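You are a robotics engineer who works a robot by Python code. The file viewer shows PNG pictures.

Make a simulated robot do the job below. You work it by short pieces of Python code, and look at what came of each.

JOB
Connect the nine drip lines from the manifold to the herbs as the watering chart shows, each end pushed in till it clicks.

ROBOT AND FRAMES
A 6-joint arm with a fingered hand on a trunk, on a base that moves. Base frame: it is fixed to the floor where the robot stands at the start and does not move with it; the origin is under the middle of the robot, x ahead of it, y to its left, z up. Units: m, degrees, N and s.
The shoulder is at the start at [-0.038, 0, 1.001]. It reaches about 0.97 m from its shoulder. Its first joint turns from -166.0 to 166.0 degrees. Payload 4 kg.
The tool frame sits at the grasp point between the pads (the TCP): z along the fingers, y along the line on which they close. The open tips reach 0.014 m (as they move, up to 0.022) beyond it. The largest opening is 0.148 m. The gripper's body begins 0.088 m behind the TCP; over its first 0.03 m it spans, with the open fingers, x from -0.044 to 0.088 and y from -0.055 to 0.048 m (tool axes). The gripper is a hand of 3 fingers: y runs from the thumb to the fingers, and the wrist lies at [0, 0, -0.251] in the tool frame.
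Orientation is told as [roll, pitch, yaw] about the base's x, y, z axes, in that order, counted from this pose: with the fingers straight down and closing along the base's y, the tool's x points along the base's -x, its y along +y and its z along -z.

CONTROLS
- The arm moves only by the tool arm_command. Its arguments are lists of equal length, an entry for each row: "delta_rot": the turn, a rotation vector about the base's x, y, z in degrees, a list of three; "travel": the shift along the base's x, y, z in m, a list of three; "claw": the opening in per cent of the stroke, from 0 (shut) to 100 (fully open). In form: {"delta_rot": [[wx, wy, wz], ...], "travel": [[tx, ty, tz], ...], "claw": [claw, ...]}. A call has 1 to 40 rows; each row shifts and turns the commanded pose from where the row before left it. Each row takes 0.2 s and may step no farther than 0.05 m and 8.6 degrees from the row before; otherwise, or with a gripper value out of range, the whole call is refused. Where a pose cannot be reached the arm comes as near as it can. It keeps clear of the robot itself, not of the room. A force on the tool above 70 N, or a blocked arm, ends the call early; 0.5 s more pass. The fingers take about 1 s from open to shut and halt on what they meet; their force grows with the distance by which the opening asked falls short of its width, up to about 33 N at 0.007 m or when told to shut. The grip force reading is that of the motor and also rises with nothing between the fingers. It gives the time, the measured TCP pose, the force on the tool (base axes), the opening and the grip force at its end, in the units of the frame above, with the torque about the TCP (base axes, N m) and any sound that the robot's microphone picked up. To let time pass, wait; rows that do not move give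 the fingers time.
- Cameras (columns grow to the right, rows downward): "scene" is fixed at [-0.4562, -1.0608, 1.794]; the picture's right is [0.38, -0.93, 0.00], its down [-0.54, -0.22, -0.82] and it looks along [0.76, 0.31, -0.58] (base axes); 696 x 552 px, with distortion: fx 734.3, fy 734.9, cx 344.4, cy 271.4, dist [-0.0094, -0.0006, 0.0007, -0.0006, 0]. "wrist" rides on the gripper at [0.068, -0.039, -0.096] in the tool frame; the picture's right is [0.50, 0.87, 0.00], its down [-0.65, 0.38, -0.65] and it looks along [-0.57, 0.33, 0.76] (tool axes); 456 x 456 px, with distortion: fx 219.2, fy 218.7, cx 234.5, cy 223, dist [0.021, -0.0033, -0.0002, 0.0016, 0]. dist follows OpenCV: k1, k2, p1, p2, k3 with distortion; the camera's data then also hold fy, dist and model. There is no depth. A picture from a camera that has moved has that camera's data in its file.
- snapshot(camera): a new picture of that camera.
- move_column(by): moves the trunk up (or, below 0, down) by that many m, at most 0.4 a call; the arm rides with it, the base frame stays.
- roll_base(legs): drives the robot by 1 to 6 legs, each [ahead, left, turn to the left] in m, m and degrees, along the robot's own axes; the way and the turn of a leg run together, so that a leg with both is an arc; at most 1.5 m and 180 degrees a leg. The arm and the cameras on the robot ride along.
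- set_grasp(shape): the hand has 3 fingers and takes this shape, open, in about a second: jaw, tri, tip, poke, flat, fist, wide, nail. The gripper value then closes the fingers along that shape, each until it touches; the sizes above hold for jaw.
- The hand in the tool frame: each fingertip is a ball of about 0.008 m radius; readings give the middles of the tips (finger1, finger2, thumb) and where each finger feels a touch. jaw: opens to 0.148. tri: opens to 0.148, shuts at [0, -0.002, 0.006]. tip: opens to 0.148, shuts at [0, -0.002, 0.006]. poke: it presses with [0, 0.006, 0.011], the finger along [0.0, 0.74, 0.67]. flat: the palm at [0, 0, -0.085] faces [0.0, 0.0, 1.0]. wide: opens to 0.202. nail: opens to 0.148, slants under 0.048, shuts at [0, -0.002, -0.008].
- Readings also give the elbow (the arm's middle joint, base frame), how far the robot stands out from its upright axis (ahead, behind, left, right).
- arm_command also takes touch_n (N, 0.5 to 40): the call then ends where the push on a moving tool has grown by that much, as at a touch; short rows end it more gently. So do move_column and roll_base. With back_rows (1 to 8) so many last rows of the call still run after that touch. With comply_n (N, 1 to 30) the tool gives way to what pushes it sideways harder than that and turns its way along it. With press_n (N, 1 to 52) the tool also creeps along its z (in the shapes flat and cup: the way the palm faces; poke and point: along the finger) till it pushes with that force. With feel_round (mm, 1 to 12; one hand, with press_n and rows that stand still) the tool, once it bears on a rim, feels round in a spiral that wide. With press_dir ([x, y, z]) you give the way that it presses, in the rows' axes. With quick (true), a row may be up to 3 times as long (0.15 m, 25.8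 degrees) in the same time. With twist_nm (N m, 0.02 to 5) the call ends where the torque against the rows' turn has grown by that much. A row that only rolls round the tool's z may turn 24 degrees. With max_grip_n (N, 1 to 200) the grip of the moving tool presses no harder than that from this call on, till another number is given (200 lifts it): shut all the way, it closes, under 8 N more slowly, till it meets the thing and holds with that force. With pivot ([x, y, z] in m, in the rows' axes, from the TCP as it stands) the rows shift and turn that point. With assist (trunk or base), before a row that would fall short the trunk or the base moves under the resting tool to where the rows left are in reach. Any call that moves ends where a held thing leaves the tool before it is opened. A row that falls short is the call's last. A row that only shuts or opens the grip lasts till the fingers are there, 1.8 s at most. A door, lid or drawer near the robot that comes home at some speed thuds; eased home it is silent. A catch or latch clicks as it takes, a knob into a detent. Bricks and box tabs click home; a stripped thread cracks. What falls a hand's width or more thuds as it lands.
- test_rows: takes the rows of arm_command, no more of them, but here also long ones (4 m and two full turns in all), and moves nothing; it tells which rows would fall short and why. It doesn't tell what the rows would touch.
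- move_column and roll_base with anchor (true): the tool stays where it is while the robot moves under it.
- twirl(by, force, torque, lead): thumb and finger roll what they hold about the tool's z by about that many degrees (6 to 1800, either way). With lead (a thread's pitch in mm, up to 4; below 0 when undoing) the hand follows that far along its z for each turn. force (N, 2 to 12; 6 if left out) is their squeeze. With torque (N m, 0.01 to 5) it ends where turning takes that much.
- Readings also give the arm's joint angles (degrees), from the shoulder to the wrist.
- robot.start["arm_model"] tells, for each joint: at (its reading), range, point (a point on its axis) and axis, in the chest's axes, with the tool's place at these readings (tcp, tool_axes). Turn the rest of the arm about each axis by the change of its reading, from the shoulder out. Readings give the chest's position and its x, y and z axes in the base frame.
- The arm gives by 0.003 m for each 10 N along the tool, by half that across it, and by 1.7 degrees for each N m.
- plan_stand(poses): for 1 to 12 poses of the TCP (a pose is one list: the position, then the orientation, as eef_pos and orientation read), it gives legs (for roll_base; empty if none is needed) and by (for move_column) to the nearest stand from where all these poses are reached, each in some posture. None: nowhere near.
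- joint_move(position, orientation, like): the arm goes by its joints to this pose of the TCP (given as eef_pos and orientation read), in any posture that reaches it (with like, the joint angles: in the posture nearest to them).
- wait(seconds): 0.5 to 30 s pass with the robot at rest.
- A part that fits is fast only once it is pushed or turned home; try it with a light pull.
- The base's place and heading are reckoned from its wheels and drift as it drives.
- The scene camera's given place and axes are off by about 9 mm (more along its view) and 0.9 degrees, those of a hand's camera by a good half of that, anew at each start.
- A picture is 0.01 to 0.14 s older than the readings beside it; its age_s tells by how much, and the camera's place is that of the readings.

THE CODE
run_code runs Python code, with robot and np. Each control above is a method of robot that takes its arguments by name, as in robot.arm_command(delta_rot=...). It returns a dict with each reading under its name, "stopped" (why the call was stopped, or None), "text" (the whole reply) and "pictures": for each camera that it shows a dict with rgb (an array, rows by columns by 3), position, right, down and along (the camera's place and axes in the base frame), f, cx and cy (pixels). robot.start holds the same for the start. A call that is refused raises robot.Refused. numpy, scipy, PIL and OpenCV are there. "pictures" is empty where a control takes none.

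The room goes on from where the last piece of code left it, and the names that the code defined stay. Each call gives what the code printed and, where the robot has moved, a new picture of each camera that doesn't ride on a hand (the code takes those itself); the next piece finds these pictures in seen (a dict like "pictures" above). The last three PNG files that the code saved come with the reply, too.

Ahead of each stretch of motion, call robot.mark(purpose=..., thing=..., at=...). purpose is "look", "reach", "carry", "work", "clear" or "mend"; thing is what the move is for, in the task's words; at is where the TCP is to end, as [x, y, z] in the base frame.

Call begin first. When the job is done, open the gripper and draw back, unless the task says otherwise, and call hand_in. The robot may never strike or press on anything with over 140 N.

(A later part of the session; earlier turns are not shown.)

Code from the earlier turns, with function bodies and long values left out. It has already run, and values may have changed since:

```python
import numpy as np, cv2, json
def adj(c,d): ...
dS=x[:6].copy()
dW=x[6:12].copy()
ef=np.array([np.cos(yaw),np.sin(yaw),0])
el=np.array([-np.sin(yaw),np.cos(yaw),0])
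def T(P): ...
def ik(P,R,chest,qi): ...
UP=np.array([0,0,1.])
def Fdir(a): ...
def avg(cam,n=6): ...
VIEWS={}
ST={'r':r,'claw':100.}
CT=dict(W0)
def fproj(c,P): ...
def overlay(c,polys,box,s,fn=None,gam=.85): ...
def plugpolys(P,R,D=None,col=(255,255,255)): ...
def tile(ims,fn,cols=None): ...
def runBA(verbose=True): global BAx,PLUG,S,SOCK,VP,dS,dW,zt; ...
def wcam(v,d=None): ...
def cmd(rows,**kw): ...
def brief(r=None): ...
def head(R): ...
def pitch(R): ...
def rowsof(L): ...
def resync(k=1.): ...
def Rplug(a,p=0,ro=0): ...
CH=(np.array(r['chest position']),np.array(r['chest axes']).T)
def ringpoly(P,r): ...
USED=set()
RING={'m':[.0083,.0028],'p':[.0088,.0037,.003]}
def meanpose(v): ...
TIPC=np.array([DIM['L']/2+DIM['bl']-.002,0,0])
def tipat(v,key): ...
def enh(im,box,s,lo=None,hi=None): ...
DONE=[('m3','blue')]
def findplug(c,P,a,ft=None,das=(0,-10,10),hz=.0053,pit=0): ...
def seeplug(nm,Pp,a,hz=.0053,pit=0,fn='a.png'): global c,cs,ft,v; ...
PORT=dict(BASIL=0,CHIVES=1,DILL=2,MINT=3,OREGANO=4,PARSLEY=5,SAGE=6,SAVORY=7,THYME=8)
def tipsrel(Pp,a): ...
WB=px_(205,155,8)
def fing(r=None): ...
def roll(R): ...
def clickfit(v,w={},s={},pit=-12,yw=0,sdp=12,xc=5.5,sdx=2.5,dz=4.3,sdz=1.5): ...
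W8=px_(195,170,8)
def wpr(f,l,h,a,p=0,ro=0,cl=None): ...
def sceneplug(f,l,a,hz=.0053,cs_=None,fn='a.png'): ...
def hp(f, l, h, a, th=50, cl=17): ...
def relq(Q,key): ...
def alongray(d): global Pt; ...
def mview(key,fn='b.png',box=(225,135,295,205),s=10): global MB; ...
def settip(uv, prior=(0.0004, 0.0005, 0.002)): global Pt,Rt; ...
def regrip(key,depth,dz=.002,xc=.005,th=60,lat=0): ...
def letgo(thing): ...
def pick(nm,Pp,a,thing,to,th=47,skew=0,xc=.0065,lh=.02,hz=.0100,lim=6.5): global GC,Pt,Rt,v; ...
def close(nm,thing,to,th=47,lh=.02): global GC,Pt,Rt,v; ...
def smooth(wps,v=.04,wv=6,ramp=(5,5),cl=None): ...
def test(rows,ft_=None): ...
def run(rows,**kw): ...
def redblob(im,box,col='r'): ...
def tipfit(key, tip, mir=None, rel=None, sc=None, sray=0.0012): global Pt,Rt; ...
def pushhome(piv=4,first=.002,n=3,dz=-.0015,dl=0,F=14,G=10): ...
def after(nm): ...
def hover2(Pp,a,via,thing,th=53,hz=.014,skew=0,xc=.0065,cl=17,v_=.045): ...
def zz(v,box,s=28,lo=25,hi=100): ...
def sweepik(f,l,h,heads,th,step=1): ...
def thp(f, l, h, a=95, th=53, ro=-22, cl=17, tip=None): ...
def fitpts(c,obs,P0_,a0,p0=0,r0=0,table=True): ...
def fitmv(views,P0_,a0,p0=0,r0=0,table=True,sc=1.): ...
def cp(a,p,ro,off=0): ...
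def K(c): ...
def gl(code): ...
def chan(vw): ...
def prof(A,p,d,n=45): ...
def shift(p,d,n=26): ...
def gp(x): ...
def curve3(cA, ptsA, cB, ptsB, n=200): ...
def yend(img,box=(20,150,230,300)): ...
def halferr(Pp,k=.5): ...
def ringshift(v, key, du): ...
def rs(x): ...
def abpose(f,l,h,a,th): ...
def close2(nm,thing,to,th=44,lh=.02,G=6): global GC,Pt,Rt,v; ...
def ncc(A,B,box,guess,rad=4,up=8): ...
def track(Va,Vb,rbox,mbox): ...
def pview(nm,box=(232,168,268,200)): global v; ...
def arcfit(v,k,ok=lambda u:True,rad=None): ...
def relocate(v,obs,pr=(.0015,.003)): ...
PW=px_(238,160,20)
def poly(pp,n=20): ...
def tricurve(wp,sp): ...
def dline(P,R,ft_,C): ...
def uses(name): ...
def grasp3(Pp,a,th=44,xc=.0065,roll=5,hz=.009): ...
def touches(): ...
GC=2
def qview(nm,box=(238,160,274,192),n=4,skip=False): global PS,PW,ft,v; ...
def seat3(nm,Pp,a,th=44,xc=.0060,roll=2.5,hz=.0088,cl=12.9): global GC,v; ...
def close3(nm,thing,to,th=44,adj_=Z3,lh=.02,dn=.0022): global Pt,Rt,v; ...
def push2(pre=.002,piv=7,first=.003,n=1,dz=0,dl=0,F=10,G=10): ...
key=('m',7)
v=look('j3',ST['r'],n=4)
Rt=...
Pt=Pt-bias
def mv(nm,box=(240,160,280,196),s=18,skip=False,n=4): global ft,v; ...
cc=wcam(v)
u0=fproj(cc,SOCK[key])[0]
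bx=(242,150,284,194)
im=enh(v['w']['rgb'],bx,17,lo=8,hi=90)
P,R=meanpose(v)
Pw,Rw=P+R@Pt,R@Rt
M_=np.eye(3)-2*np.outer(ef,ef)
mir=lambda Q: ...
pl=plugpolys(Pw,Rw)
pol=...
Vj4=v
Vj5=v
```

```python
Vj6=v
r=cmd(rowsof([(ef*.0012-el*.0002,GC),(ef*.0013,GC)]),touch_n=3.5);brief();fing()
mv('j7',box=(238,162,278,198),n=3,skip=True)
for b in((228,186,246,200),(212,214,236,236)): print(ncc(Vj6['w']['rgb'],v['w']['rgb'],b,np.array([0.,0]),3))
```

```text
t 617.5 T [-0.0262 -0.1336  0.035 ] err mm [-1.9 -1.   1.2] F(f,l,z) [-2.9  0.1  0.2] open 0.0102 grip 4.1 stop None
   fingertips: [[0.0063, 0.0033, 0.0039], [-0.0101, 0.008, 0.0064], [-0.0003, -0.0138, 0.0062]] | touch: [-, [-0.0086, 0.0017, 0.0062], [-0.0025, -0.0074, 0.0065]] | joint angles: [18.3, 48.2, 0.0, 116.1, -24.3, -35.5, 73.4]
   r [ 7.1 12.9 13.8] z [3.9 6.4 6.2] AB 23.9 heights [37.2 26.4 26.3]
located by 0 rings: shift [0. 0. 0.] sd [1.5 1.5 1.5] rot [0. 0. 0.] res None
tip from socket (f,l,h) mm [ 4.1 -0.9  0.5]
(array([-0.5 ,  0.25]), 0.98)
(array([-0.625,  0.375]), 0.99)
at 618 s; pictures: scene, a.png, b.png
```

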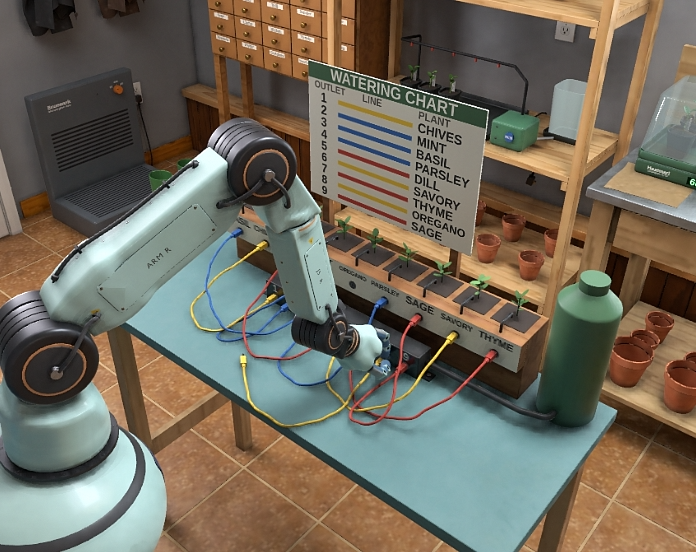

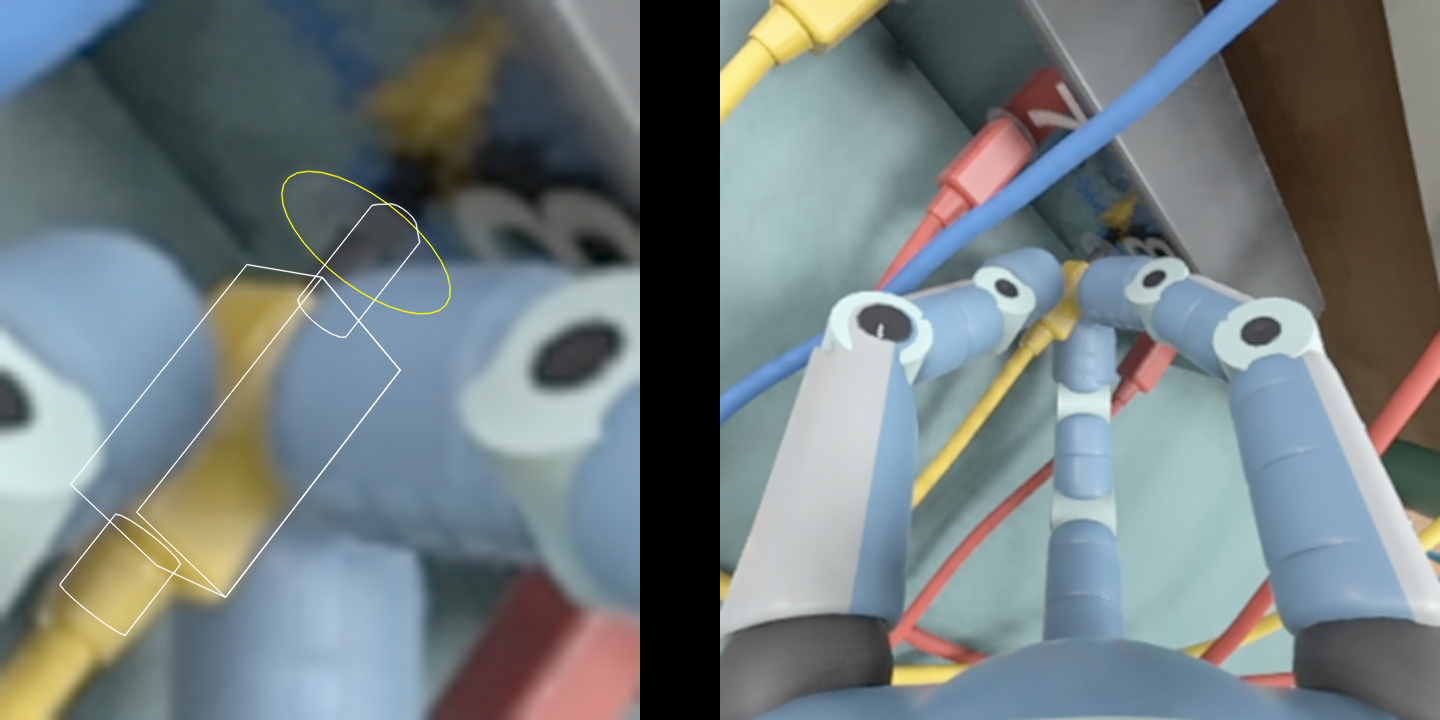

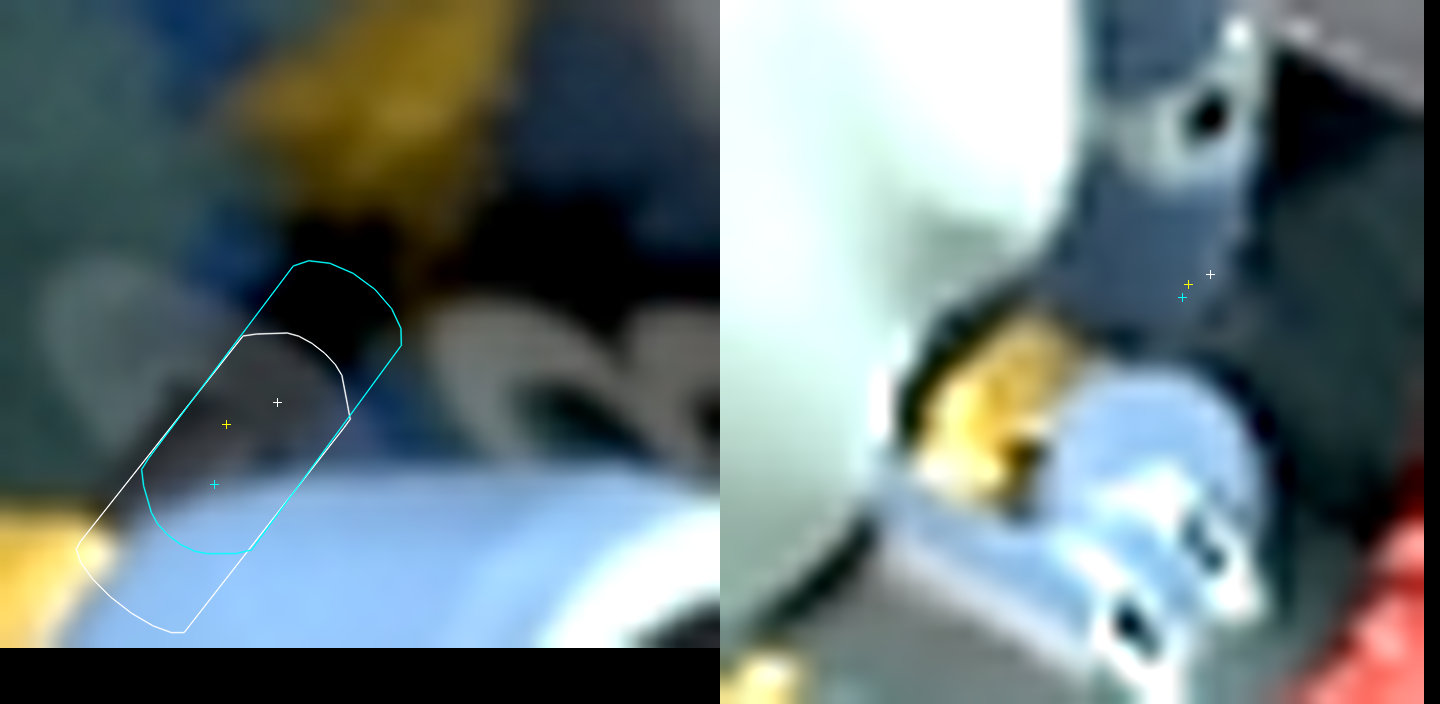

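```python
pushhome(piv=7,first=.004,dz=-.0005,dl=0,n=1,F=10,G=10);after('j8')
```

```text
t 618.4 T [-0.0226 -0.1335  0.0338] err mm [-4.  -0.2  0.6] F(f,l,z) [-5.6 -0.4  0.9] open 0.0098 grip 9.3 stop None
   fingertips: [[0.003, 0.0018, 0.0008], [-0.0101, 0.008, 0.0064], [0.0004, -0.0134, 0.0058]] | touch: [[-0.0014, 0.0045, 0.0094], [-0.007, 0.0032, 0.0055], [-0.0024, -0.0083, 0.0061]] | joint angles: [18.9, 51.0, 0.0, 117.4, -22.1, -46.2, 70.4]
   r [ 3.5 12.9 13.4] z [0.8 6.4 5.8] AB 23.8 heights [36.  25.3 26.1]
located by 0 rings: shift [0. 0. 0.] sd [1.5 1.5 1.5] rot [0. 0. 0.] res None
tip from socket (f,l,h) mm [8.5 0.9 3.2]
tips rel socket [[-20.1, 1.2, 14.2], [-21.5, -10.0, 3.5], [-21.5, 13.9, 4.3]]
at 619 s; pictures: scene, a.png, top.png
```

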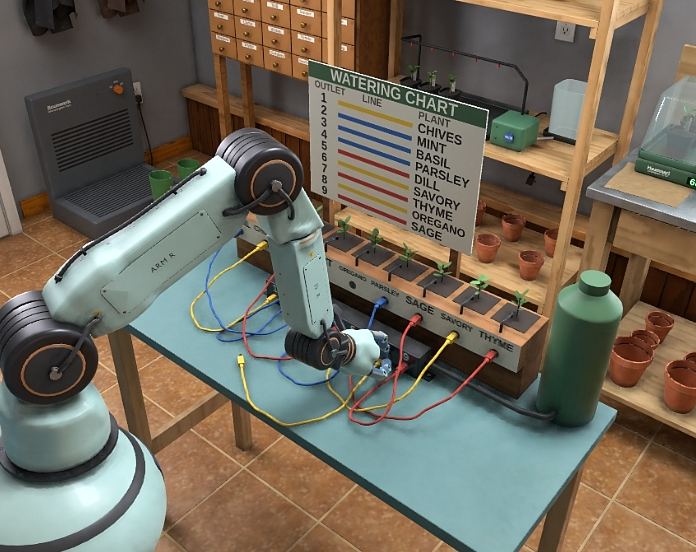

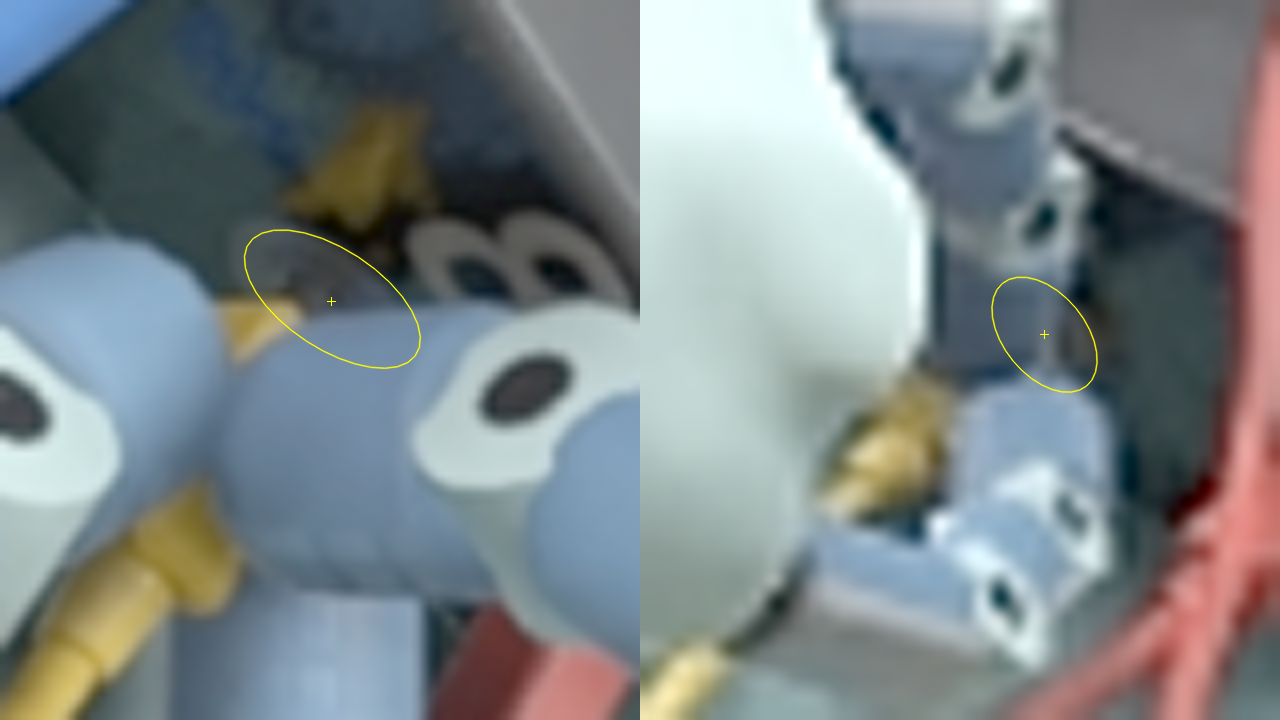

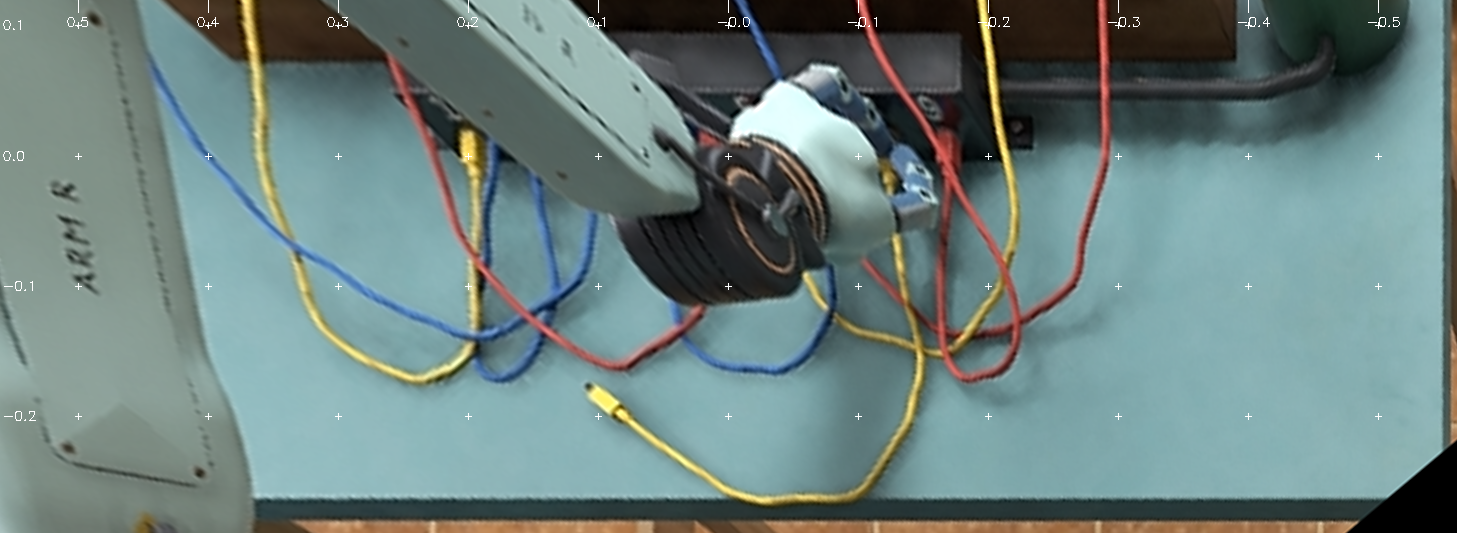

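```python
pushhome(piv=1,first=.003,dz=-.0005,dl=-.0005,n=2,F=12,G=11);after('j9')
```

```text
t 619.8 T [-0.0148 -0.1335  0.035 ] err mm [-4.8  0.6  2.3] F(f,l,z) [-11.9  -0.5   3.4] open 0.0107 grip 11.0 stop None
   fingertips: [[0.0017, 0.0009, -0.0001], [-0.0101, 0.008, 0.0064], [0.0005, -0.0119, 0.0051]] | touch: [[-0.0018, 0.0014, 0.0083], [-0.007, 0.0031, 0.0058], [-0.0023, -0.0086, 0.0053]] | joint angles: [18.6, 51.4, 0.0, 116.1, -21.9, -45.9, 70.8] | heard: snap
   r [ 1.9 12.9 11.9] z [-0.1  6.4  5.1] AB 22.6 heights [36.6 26.5 28.3]
located by 0 rings: shift [0. 0. 0.] sd [1.5 1.5 1.5] rot [0. 0. 0.] res None
tip from socket (f,l,h) mm [16.7 -0.2  4.6]
tips rel socket [[-13.6, 0.4, 14.7], [-13.3, -11.0, 4.6], [-13.4, 11.5, 6.5]]
at 620 s; pictures: scene, a.png, top.png
```

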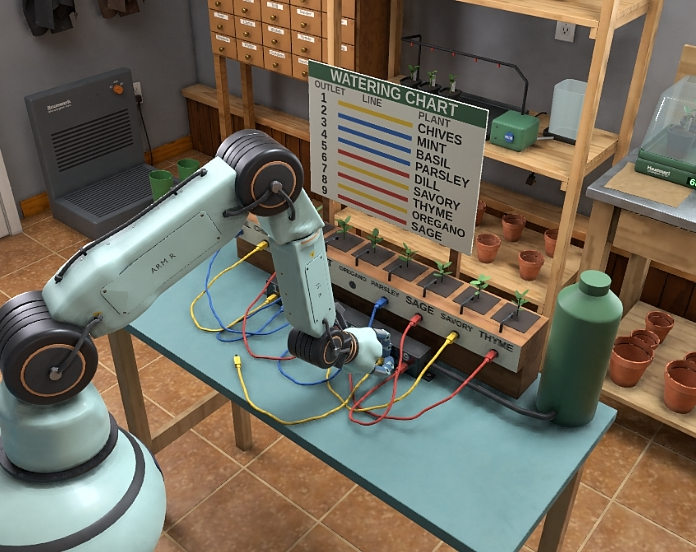

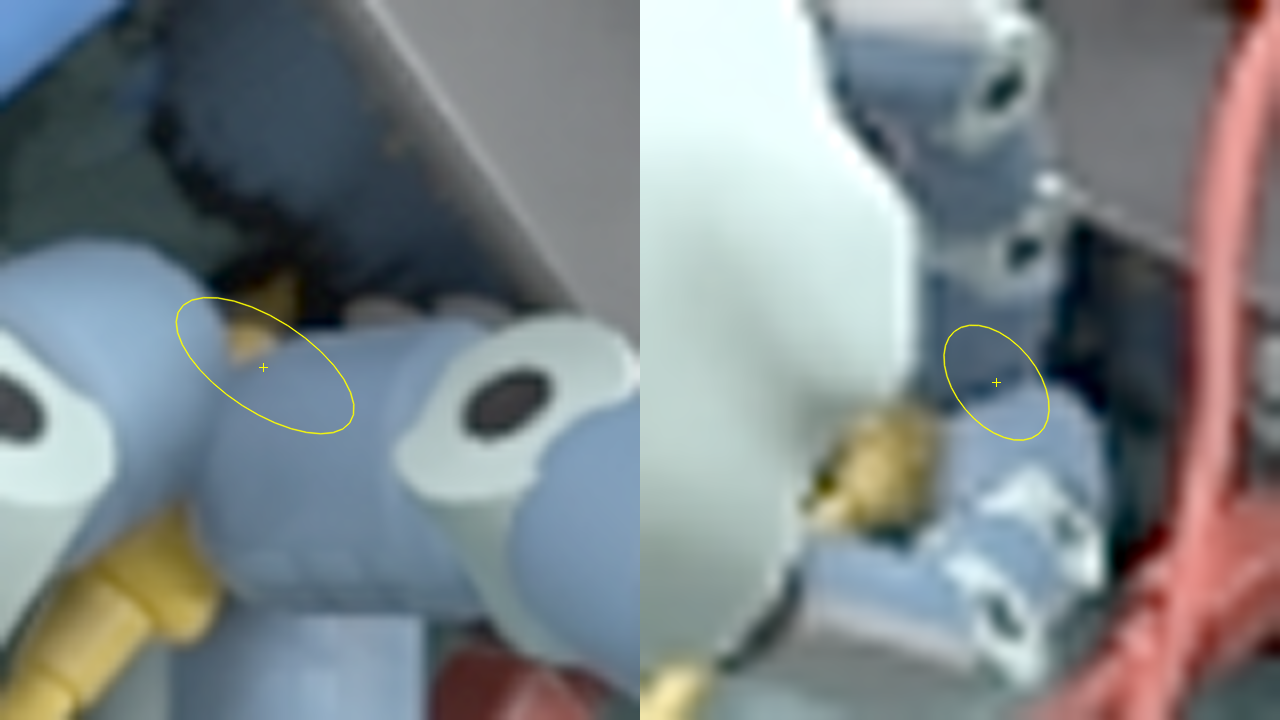

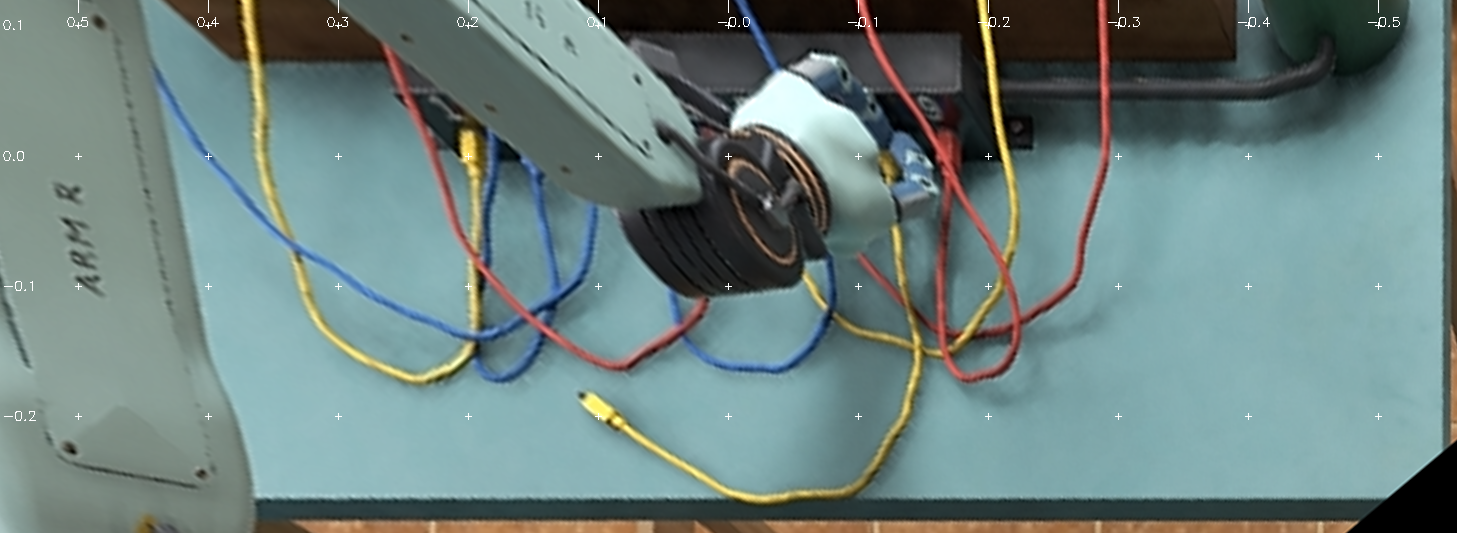

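```python
USED.add(key);DONE.append('outlet 8')
v['s']=avg('scene',10);cs=adj(v['s'],dS)
Pp,a=sceneplug(-.194,.099,52,cs_=cs,fn='b.png')
u=fproj(cs,Pp)[0].astype(int);bx=(u[0]-15,u[1]-15,u[0]+15,u[1]+20)
tile([enh(v['s']['rgb'],bx,20,lo=20,hi=255),overlay(cs,plugpolys(Pp,Rplug(a)),bx,20,gam=1)],'a.png')
for th in(38,44,50):
    Pg,Rg=grasp3(Pp,a,th,.006,2.5,.009);print(th,[ik(Pg+UP*z_,Rg,CH,np.array([-10,45,0,135,-40,-50,60.]))[0].round() for z_ in(0,.05,.09)])
```

```text
plug [-0.1964  0.096   0.0053] head 54.3 e 11.9
38 [array([  7.,  45.,   0., 133., -62., -40.,  61.]), array([  7.,  36.,   0., 136., -69., -38.,  69.]), array([  7.,  28.,   0., 138., -76., -36.,  79.])]
44 [array([ 10.,  48.,   0., 134., -62., -48.,  57.]), array([ 10.,  39.,   0., 137., -67., -46.,  64.]), array([ 10.,  31.,   0., 139., -73., -44.,  71.])]
50 [array([ 13.,  51.,   0., 134., -63., -55.,  53.]), array([ 13.,  42.,   0., 137., -67., -53.,  59.]), array([ 13.,  35.,   0., 140., -71., -51.,  65.])]
at 620 s; pictures: b.png, a.png
```

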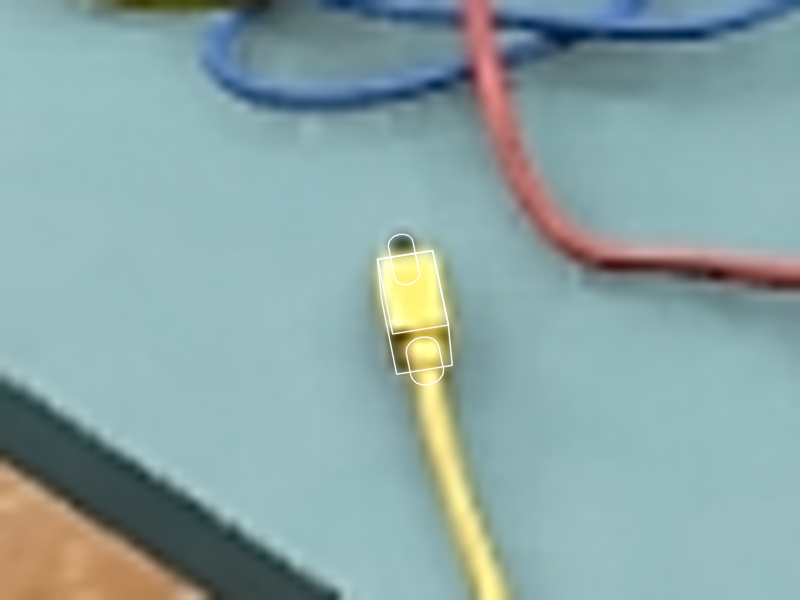

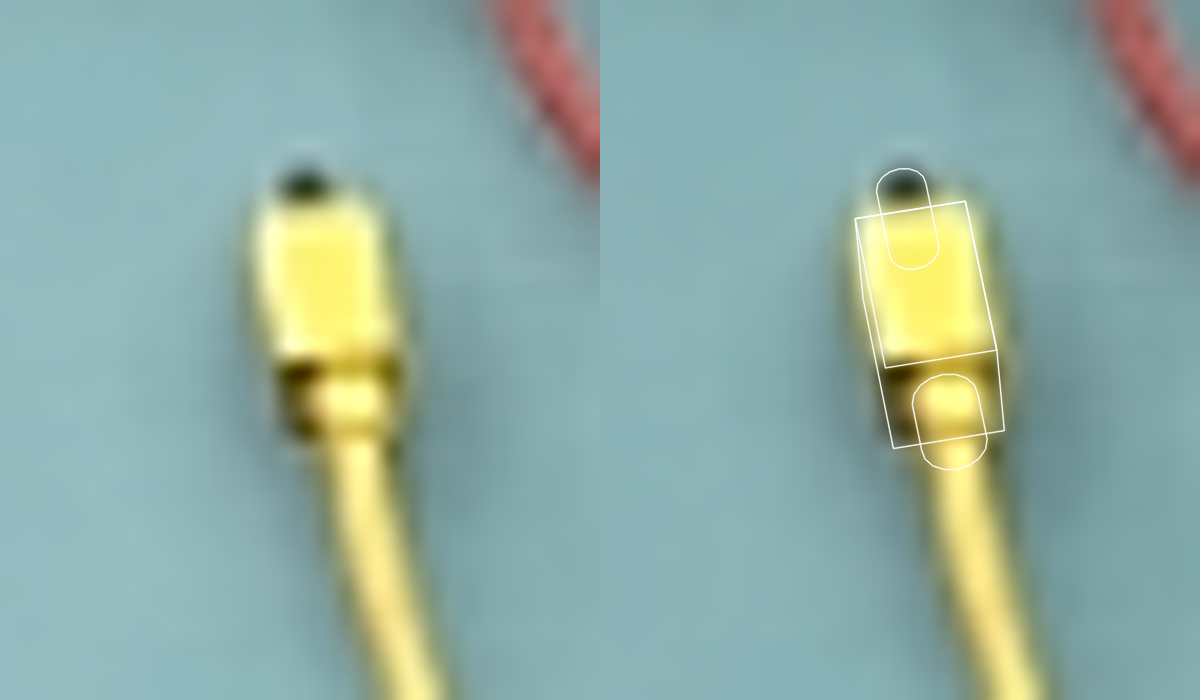

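```python
Pp=Pp+el*.003-ef*.0005;key=('p',PORT['OREGANO']);thing='yellow line 8 end for OREGANO'
letgo('yellow line 8 end in outlet 8')
ok=hover2(Pp,a,[hp(-.052,-.137,.042,3,52),hp(-.095,-.135,.088,12,48),hp(-.15,-.01,.10,38,44)],thing,th=44,v_=.036)
if ok: Pp,a=seeplug('k0',Pp,a);tipsrel(Pp,a)
```

```text
t 621.4 T [-0.0281 -0.1332  0.0342] err mm [-0.3 -0.6  1.5] F(f,l,z) [ 0.4 -0.1 -0.2] open 0.0237 grip 0.0 stop None
   fingertips: [[0.019, 0.0119, 0.0067], [-0.017, 0.0103, 0.0073], [-0.0003, -0.0195, 0.0067]] | joint angles: [19.3, 51.2, 0.0, 118.6, -21.9, -48.3, 69.7]
   r [22.4 19.9 19.5] z [6.7 7.3 6.7] AB 34.2 heights [47.7 20.9 23.4]
rows 13 min [  9.  32.   0. 121. -68. -49.  53.] max [ 29.  50.   0. 139. -25. -42.  75.] step 11.1 {'man': (13.5, 'f12', 1), 'table': (13.5, 'f22', 13)}
every row is in reach
t 624.4 T [-0.1985  0.0947  0.0353] err mm [-0.8 -1.6  1.6] F(f,l,z) [-0.5  0.2 -0.2] open 0.025 grip 0.1 stop None
   fingertips: [[0.0172, 0.0098, 0.0061], [-0.0183, 0.0097, 0.0067], [0.0, -0.0197, 0.0057]] | joint angles: [9.6, 45.1, 0.0, 136.7, -58.7, -48.6, 52.9]
   r [19.8 20.7 19.7] z [6.1 6.7 5.7] AB 34.6 heights [44.8 22.6 24.6]
plug [-0.1973  0.0979  0.0053] head 55.8 e 10.2 shift [-0.4 -1.1  0. ]
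tips rel plug [[14.6, -2.0, 38.4], [-7.7, -18.6, 16.2], [-6.3, 16.0, 18.2]]
at 624 s; pictures: scene, a.png
```

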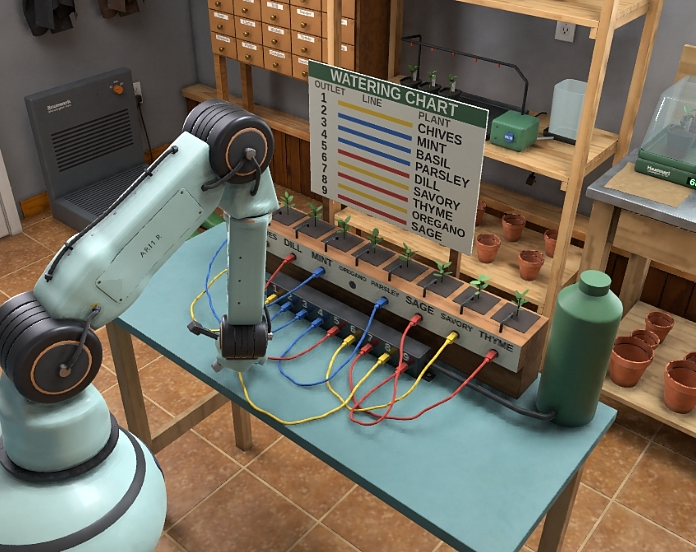

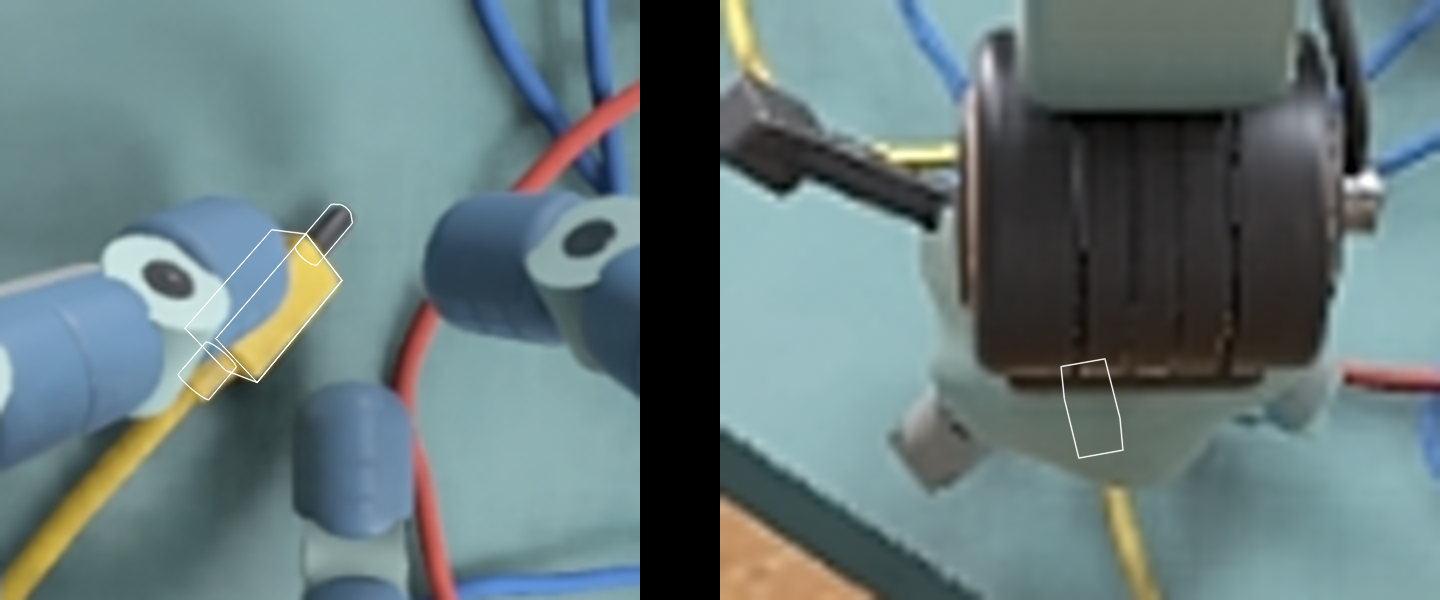

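```python
seat3('k1',halferr(Pp),a)
Pp,a,e=findplug(wcam(v),Pp,a,np.array(ST['r']['fingertips']),das=(0,));print(a);tipsrel(Pp,a);overlay(wcam(v),plugpolys(Pp,Rplug(a)),(170,150,300,270),6,'a.png');
```

```text
t 625.7 T [-0.1987  0.0944  0.0212] err mm [0.1 0.6 2.1] F(f,l,z) [ 0.  -0.4  0.1] open 0.0185 grip 0.1 stop None
   fingertips: [[0.0165, 0.0093, 0.0054], [-0.0143, 0.0079, 0.0062], [0.0006, -0.0177, 0.006]] | joint angles: [10.4, 47.5, 0.0, 133.5, -64.5, -47.6, 57.3]
   r [18.9 16.3 17.7] z [5.4 6.2 6. ] AB 29.6 heights [30.5 10.  12.1]
56.67542025074824
tips rel plug [[14.0, -1.0, 25.3], [-5.3, -13.6, 4.9], [-4.9, 16.0, 7.0]]
at 626 s; pictures: scene, a.png
```

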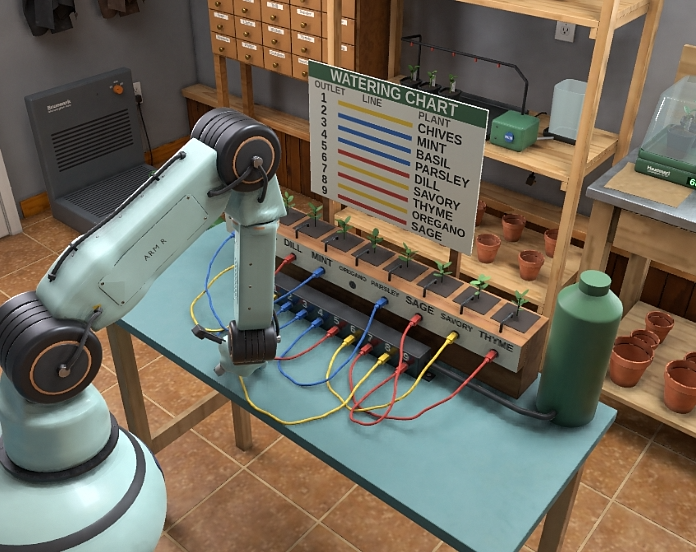

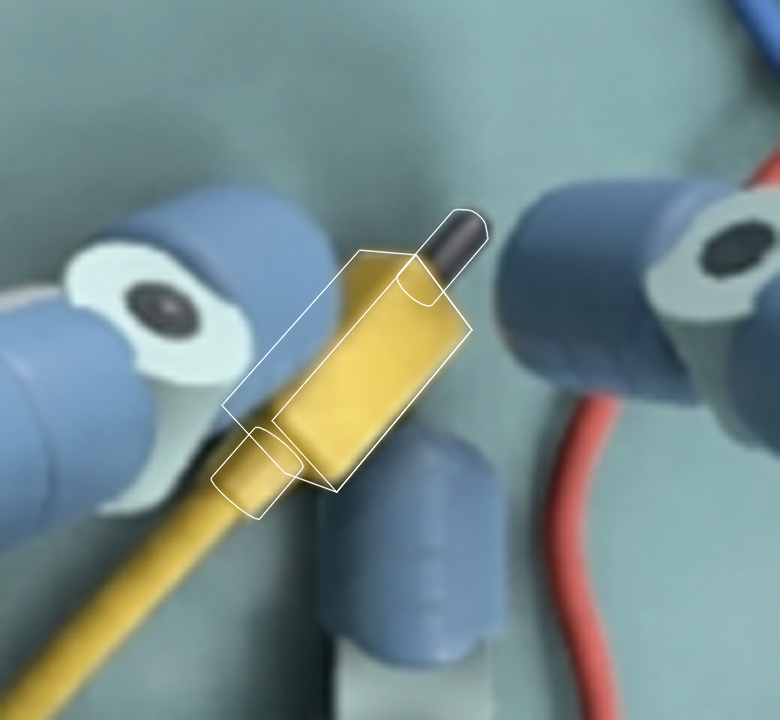

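```python
close3('k2',thing,key,44,adj_=-Fdir(a+90)*.0005-UP*.0013)
```

```text
t 627.0 T [-0.2007  0.0949  0.0194] err mm [-2.   2.   4.4] F(f,l,z) [-2.1 -0.2  8.8] open 0.0098 grip 6.2 stop None
   fingertips: [[0.0071, 0.004, 0.0038], [-0.0106, 0.0097, 0.0063], [0.0006, -0.011, 0.005]] | touch: [[0.0032, 0.0072, 0.0134], [-0.0085, 0.0051, 0.0065], [-0.0028, -0.0091, 0.0098]] | joint angles: [10.4, 48.1, 0.0, 133.3, -64.3, -47.9, 56.9]
   r [ 8.1 14.4 11. ] z [3.8 6.3 5. ] AB 23.6 heights [22.4 11.  13. ]
t 628.3 T [-0.1984  0.0955  0.035 ] err mm [ 0.4  1.9 -0. ] F(f,l,z) [ 0.3 -0.1  0.1] open 0.0083 grip 2.9 stop None
   fingertips: [[0.0068, 0.0045, 0.0034], [-0.0122, 0.0079, 0.0058], [-0.0008, -0.0135, 0.0074]] | touch: [-, [-0.0086, 0.003, 0.006], [-0.0035, -0.0067, 0.0066]] | joint angles: [10.4, 44.9, 0.0, 134.7, -65.6, -47.0, 59.0]
   r [ 8.1 14.5 13.5] z [3.4 5.8 7.4] AB 24.3 heights [38.2 25.4 25.3]
fit e 13.2 [ 0.2534 -0.1978] in hand [ 9.  -3.9 -5.4] rpy [-3.3 -0.  -2.3] tips [  1.5   1.8  19.6  -6.4 -10.    6.3  -6.7  14.3   6.4]
held at [-0.1936  0.0978  0.0181] head 53.8 pitch -3.0 roll -0.8
at 628 s; pictures: scene, a.png
```

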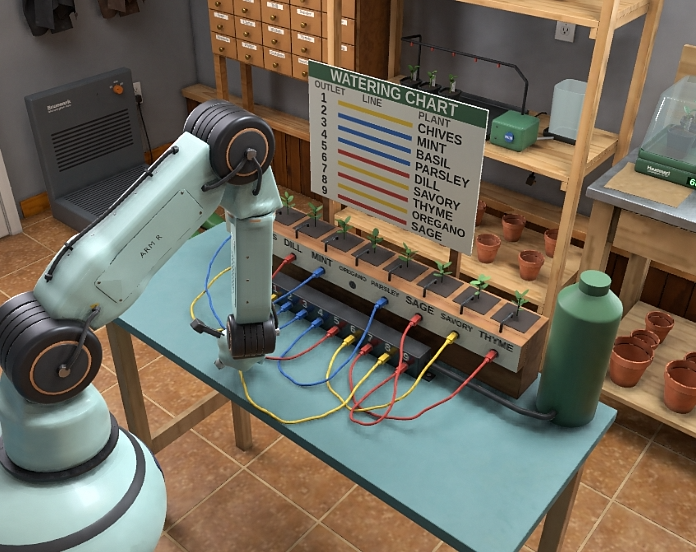

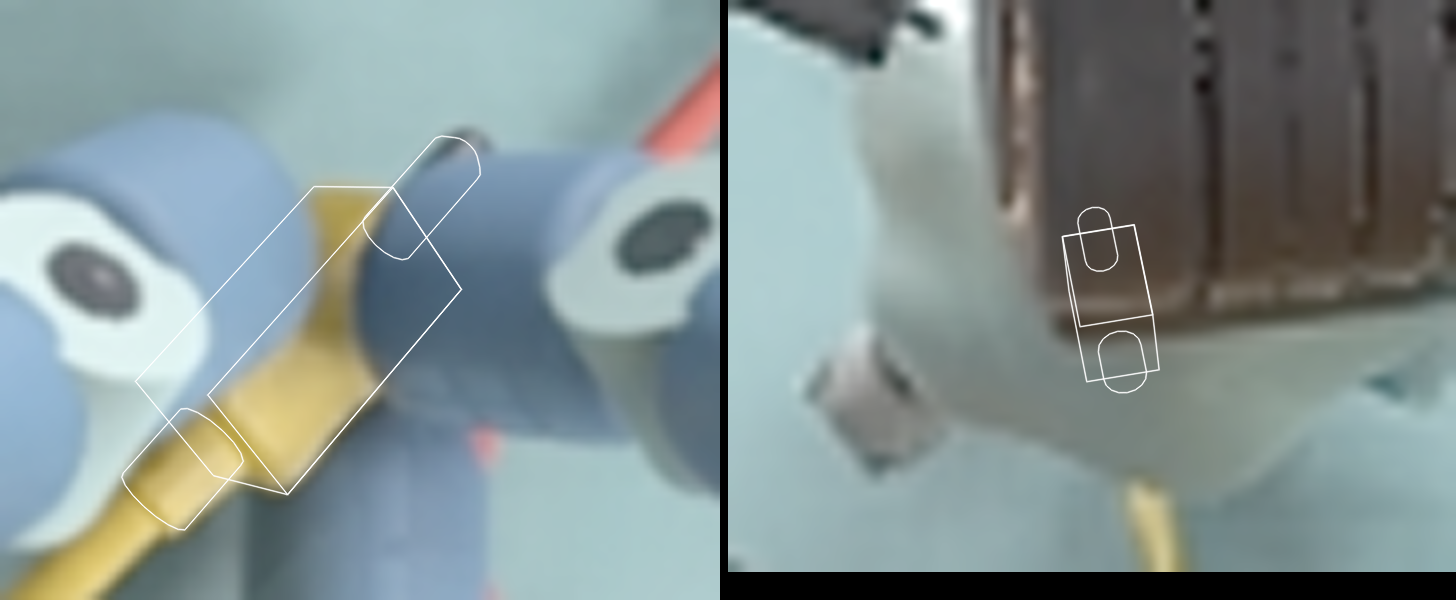

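```python
Pt,Rt=clickfit(v,w=dict(tip=W8(465,148),rel=W8(143,512),rrt=W8(287,488),rlt=W8(215,403),flb=W8(313,192),flt=W8(388,200)),pit=2,xc=6.2,dz=4.2,sdz=.5)[:2];alongray(.0012)
P,R=meanpose(v);print(head(R@Rt),pitch(R@Rt));ro=np.degrees(np.arcsin((R@Rt)[2,1]));print(ro)
resync();Pg8,Rg8=Pt.copy(),Rt.copy();S_=T(SOCK[key])
rows=smooth([wpr(-.18,.09,.06,46,2,ro),wpr(-.115,.04,.11,20,2,ro),wpr(-.04,.003,.11,2,2,ro),wpr(S_[0]-.032,S_[1],S_[2],0,2,ro)],.028,cl=GC)
if test(rows):
    run(rows,max_grip_n=6.5);qview('k3')
```

```text
xc,lat,dz,yaw,pitch,roll [ 6.6 -1.2  4.1  0.9  4.1 -2. ] res [ 0.1 -0.4 -0.2  0.2  0.2 -0.3 -1.1  1.   1.2 -0.4 -0.4  0.8 -1.2  0.4  1.2 -1.3  0.7 -1.1]
56.745527209228214 1.1230338043211758
0.6813264463251694
rows 16 min [  1.  29.   0. 117. -65. -48.  59.] max [ 10.  44.   0. 141.  -7. -24.  71.] step 7.2 {'table': (19.3, 'th2', 1), 'planter': (19.5, 'f11', 16)}
every row is in reach
t 631.9 T [0.015  0.0018 0.1229] err mm [ 0.7 -0.2  0.8] F(f,l,z) [0.8 0.7 0.5] open 0.0094 grip 3.4 stop None
   fingertips: [[0.0068, 0.0045, 0.0034], [-0.0117, 0.0088, 0.0059], [0.0001, -0.0124, 0.0066]] | touch: [-, [-0.0084, 0.003, 0.0065], [-0.0029, -0.0068, 0.0063]] | joint angles: [1.5, 36.2, 0.0, 116.4, -8.5, -23.3, 70.1]
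   r [ 8.1 14.6 12.4] z [3.4 5.9 6.6] AB 24.3 heights [126.2 113.8 114.6]
located by 1 rings: shift [ 0.1 -0.9  0.6] sd [0.6 0.9 1.2] rot [-0.   -0.   -0.01] res 0.1
tip from socket (f,l,h) mm [-7.9 -0.9  2.7]
at 632 s; pictures: scene, a.png, b.png
```

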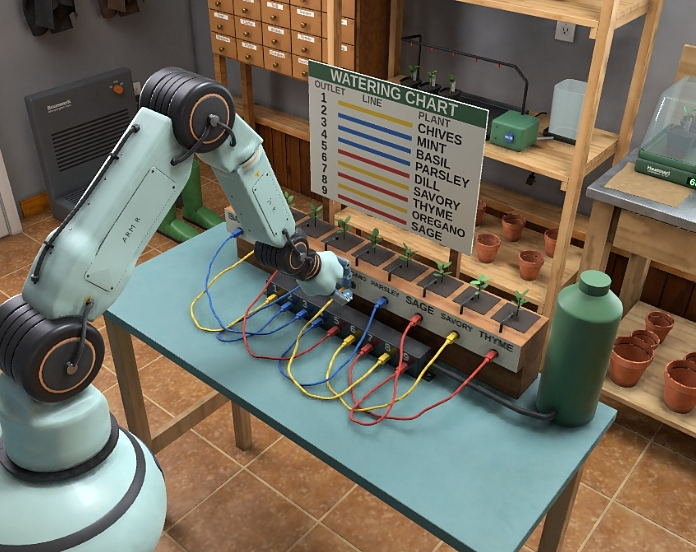

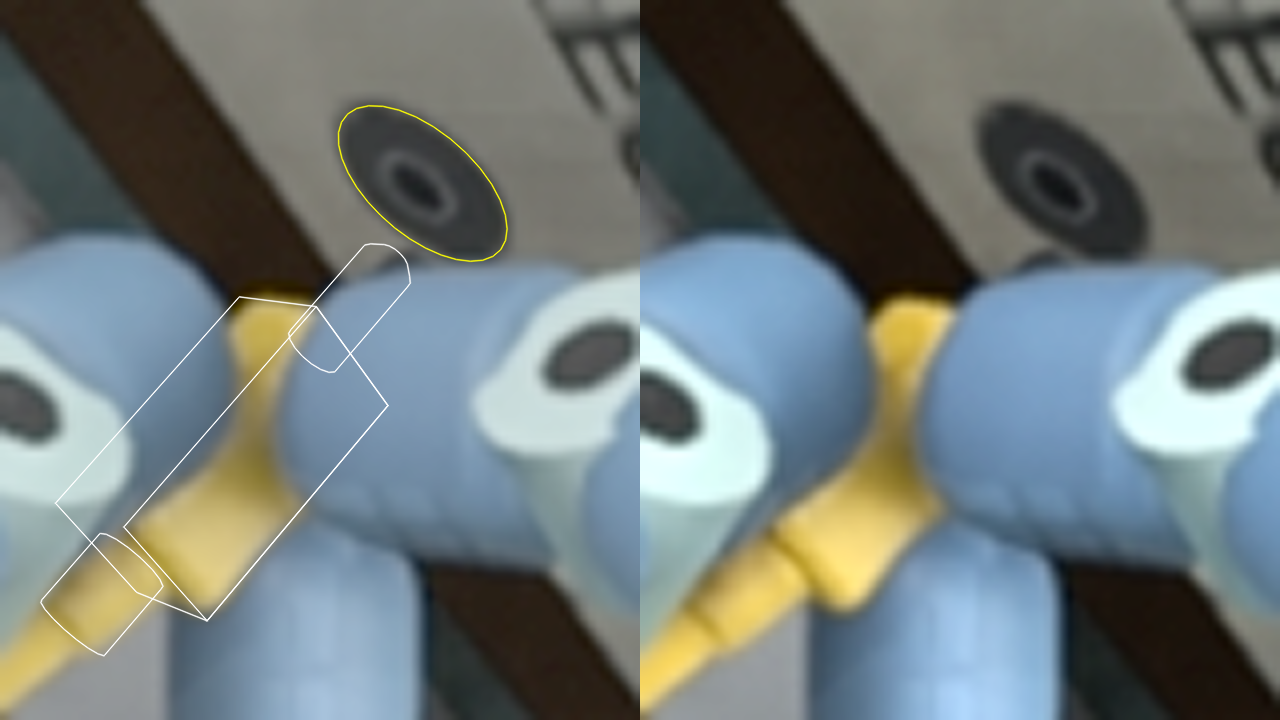

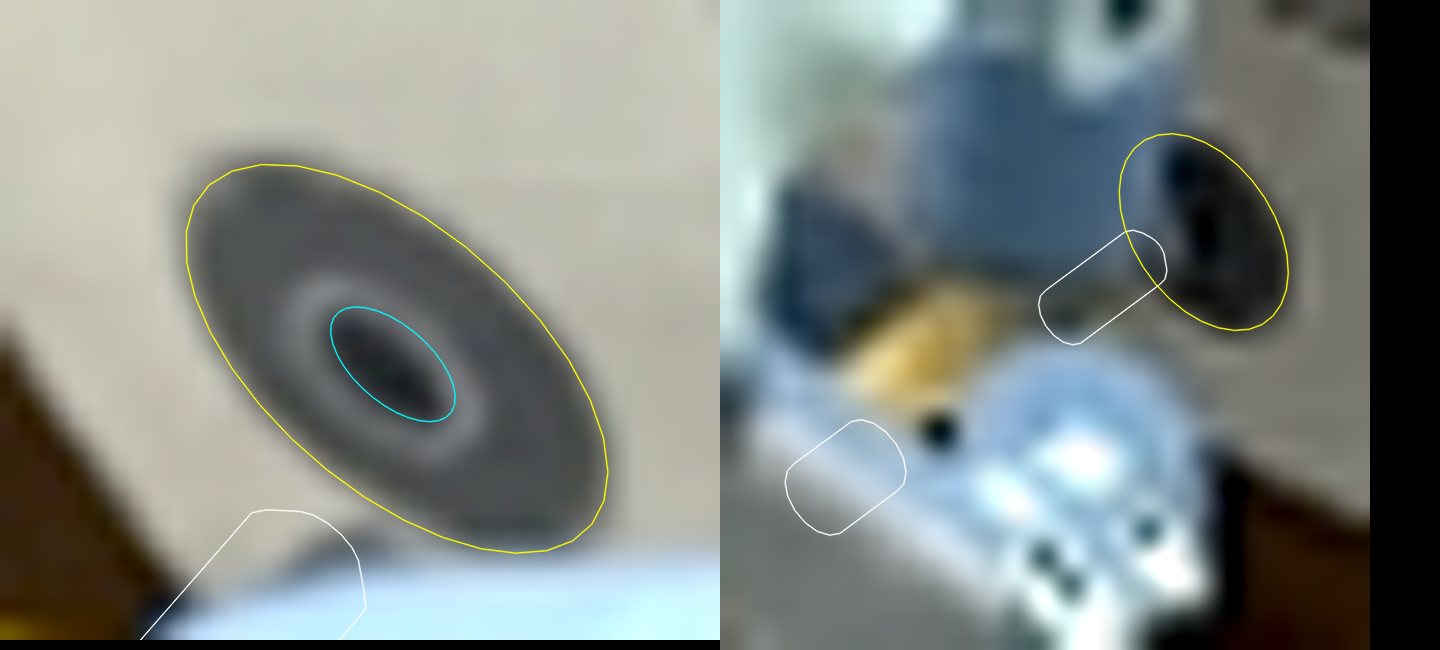

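```python
Pa,Ra=clickfit(v,w=dict(tip=PW(368,582),rel=WB(65,625),rrt=WB(205,608),rlt=WB(137,528),flb=WB(245,300),flt=WB(315,310)),pit=6,xc=6.6,dz=4.2,sdz=.5)[:2]
Pt,Rt=Pa,Ra;alongray(.0012);tipat(v,key);P,R=meanpose(v);print(head(R@Rt),pitch(R@Rt))
Pt,Rt=Pg8.copy(),Rg8.copy();off=np.array(W8(465,148))-fproj(adj(CT,dW),Pg8+Rg8@TIPC)[0];print(off)
settip(np.array(PW(368,582))-off,prior=(.0006,.0005,.003));tipat(v,key);print(head(R@Rt),pitch(R@Rt))
tile([enh(VIEWS[n]['w']['rgb'],(205,175,265,240),11,lo=0,hi=220) for n in('k2b','k3')]+[overlay(wcam(v),plugpolys(P+R@Pt,R@Rt),(215,175,265,240),11,gam=.7)],'a.png')
```

```text
xc,lat,dz,yaw,pitch,roll [ 7.1 -0.5  4.3  1.1  8.5 -2.3] res [ 0.2  0.6  0.2  0.2  0.2 -0.4 -1.9 -0.2  1.  -0.1  0.   0.8 -1.4 -0.3  2.  -0.3  1.6  0.5]
tip from socket (f,l,h) mm [-7.8 -0.8  5.6]
0.1582293028214192 6.374700257971777
[ 0.8319 -0.764 ]
tip moved [-0.  -0.2  3.3]
tip from socket (f,l,h) mm [-8.1 -1.2  6.2]
-0.27787277969167434 8.902010690961912
at 632 s; pictures: a.png
```

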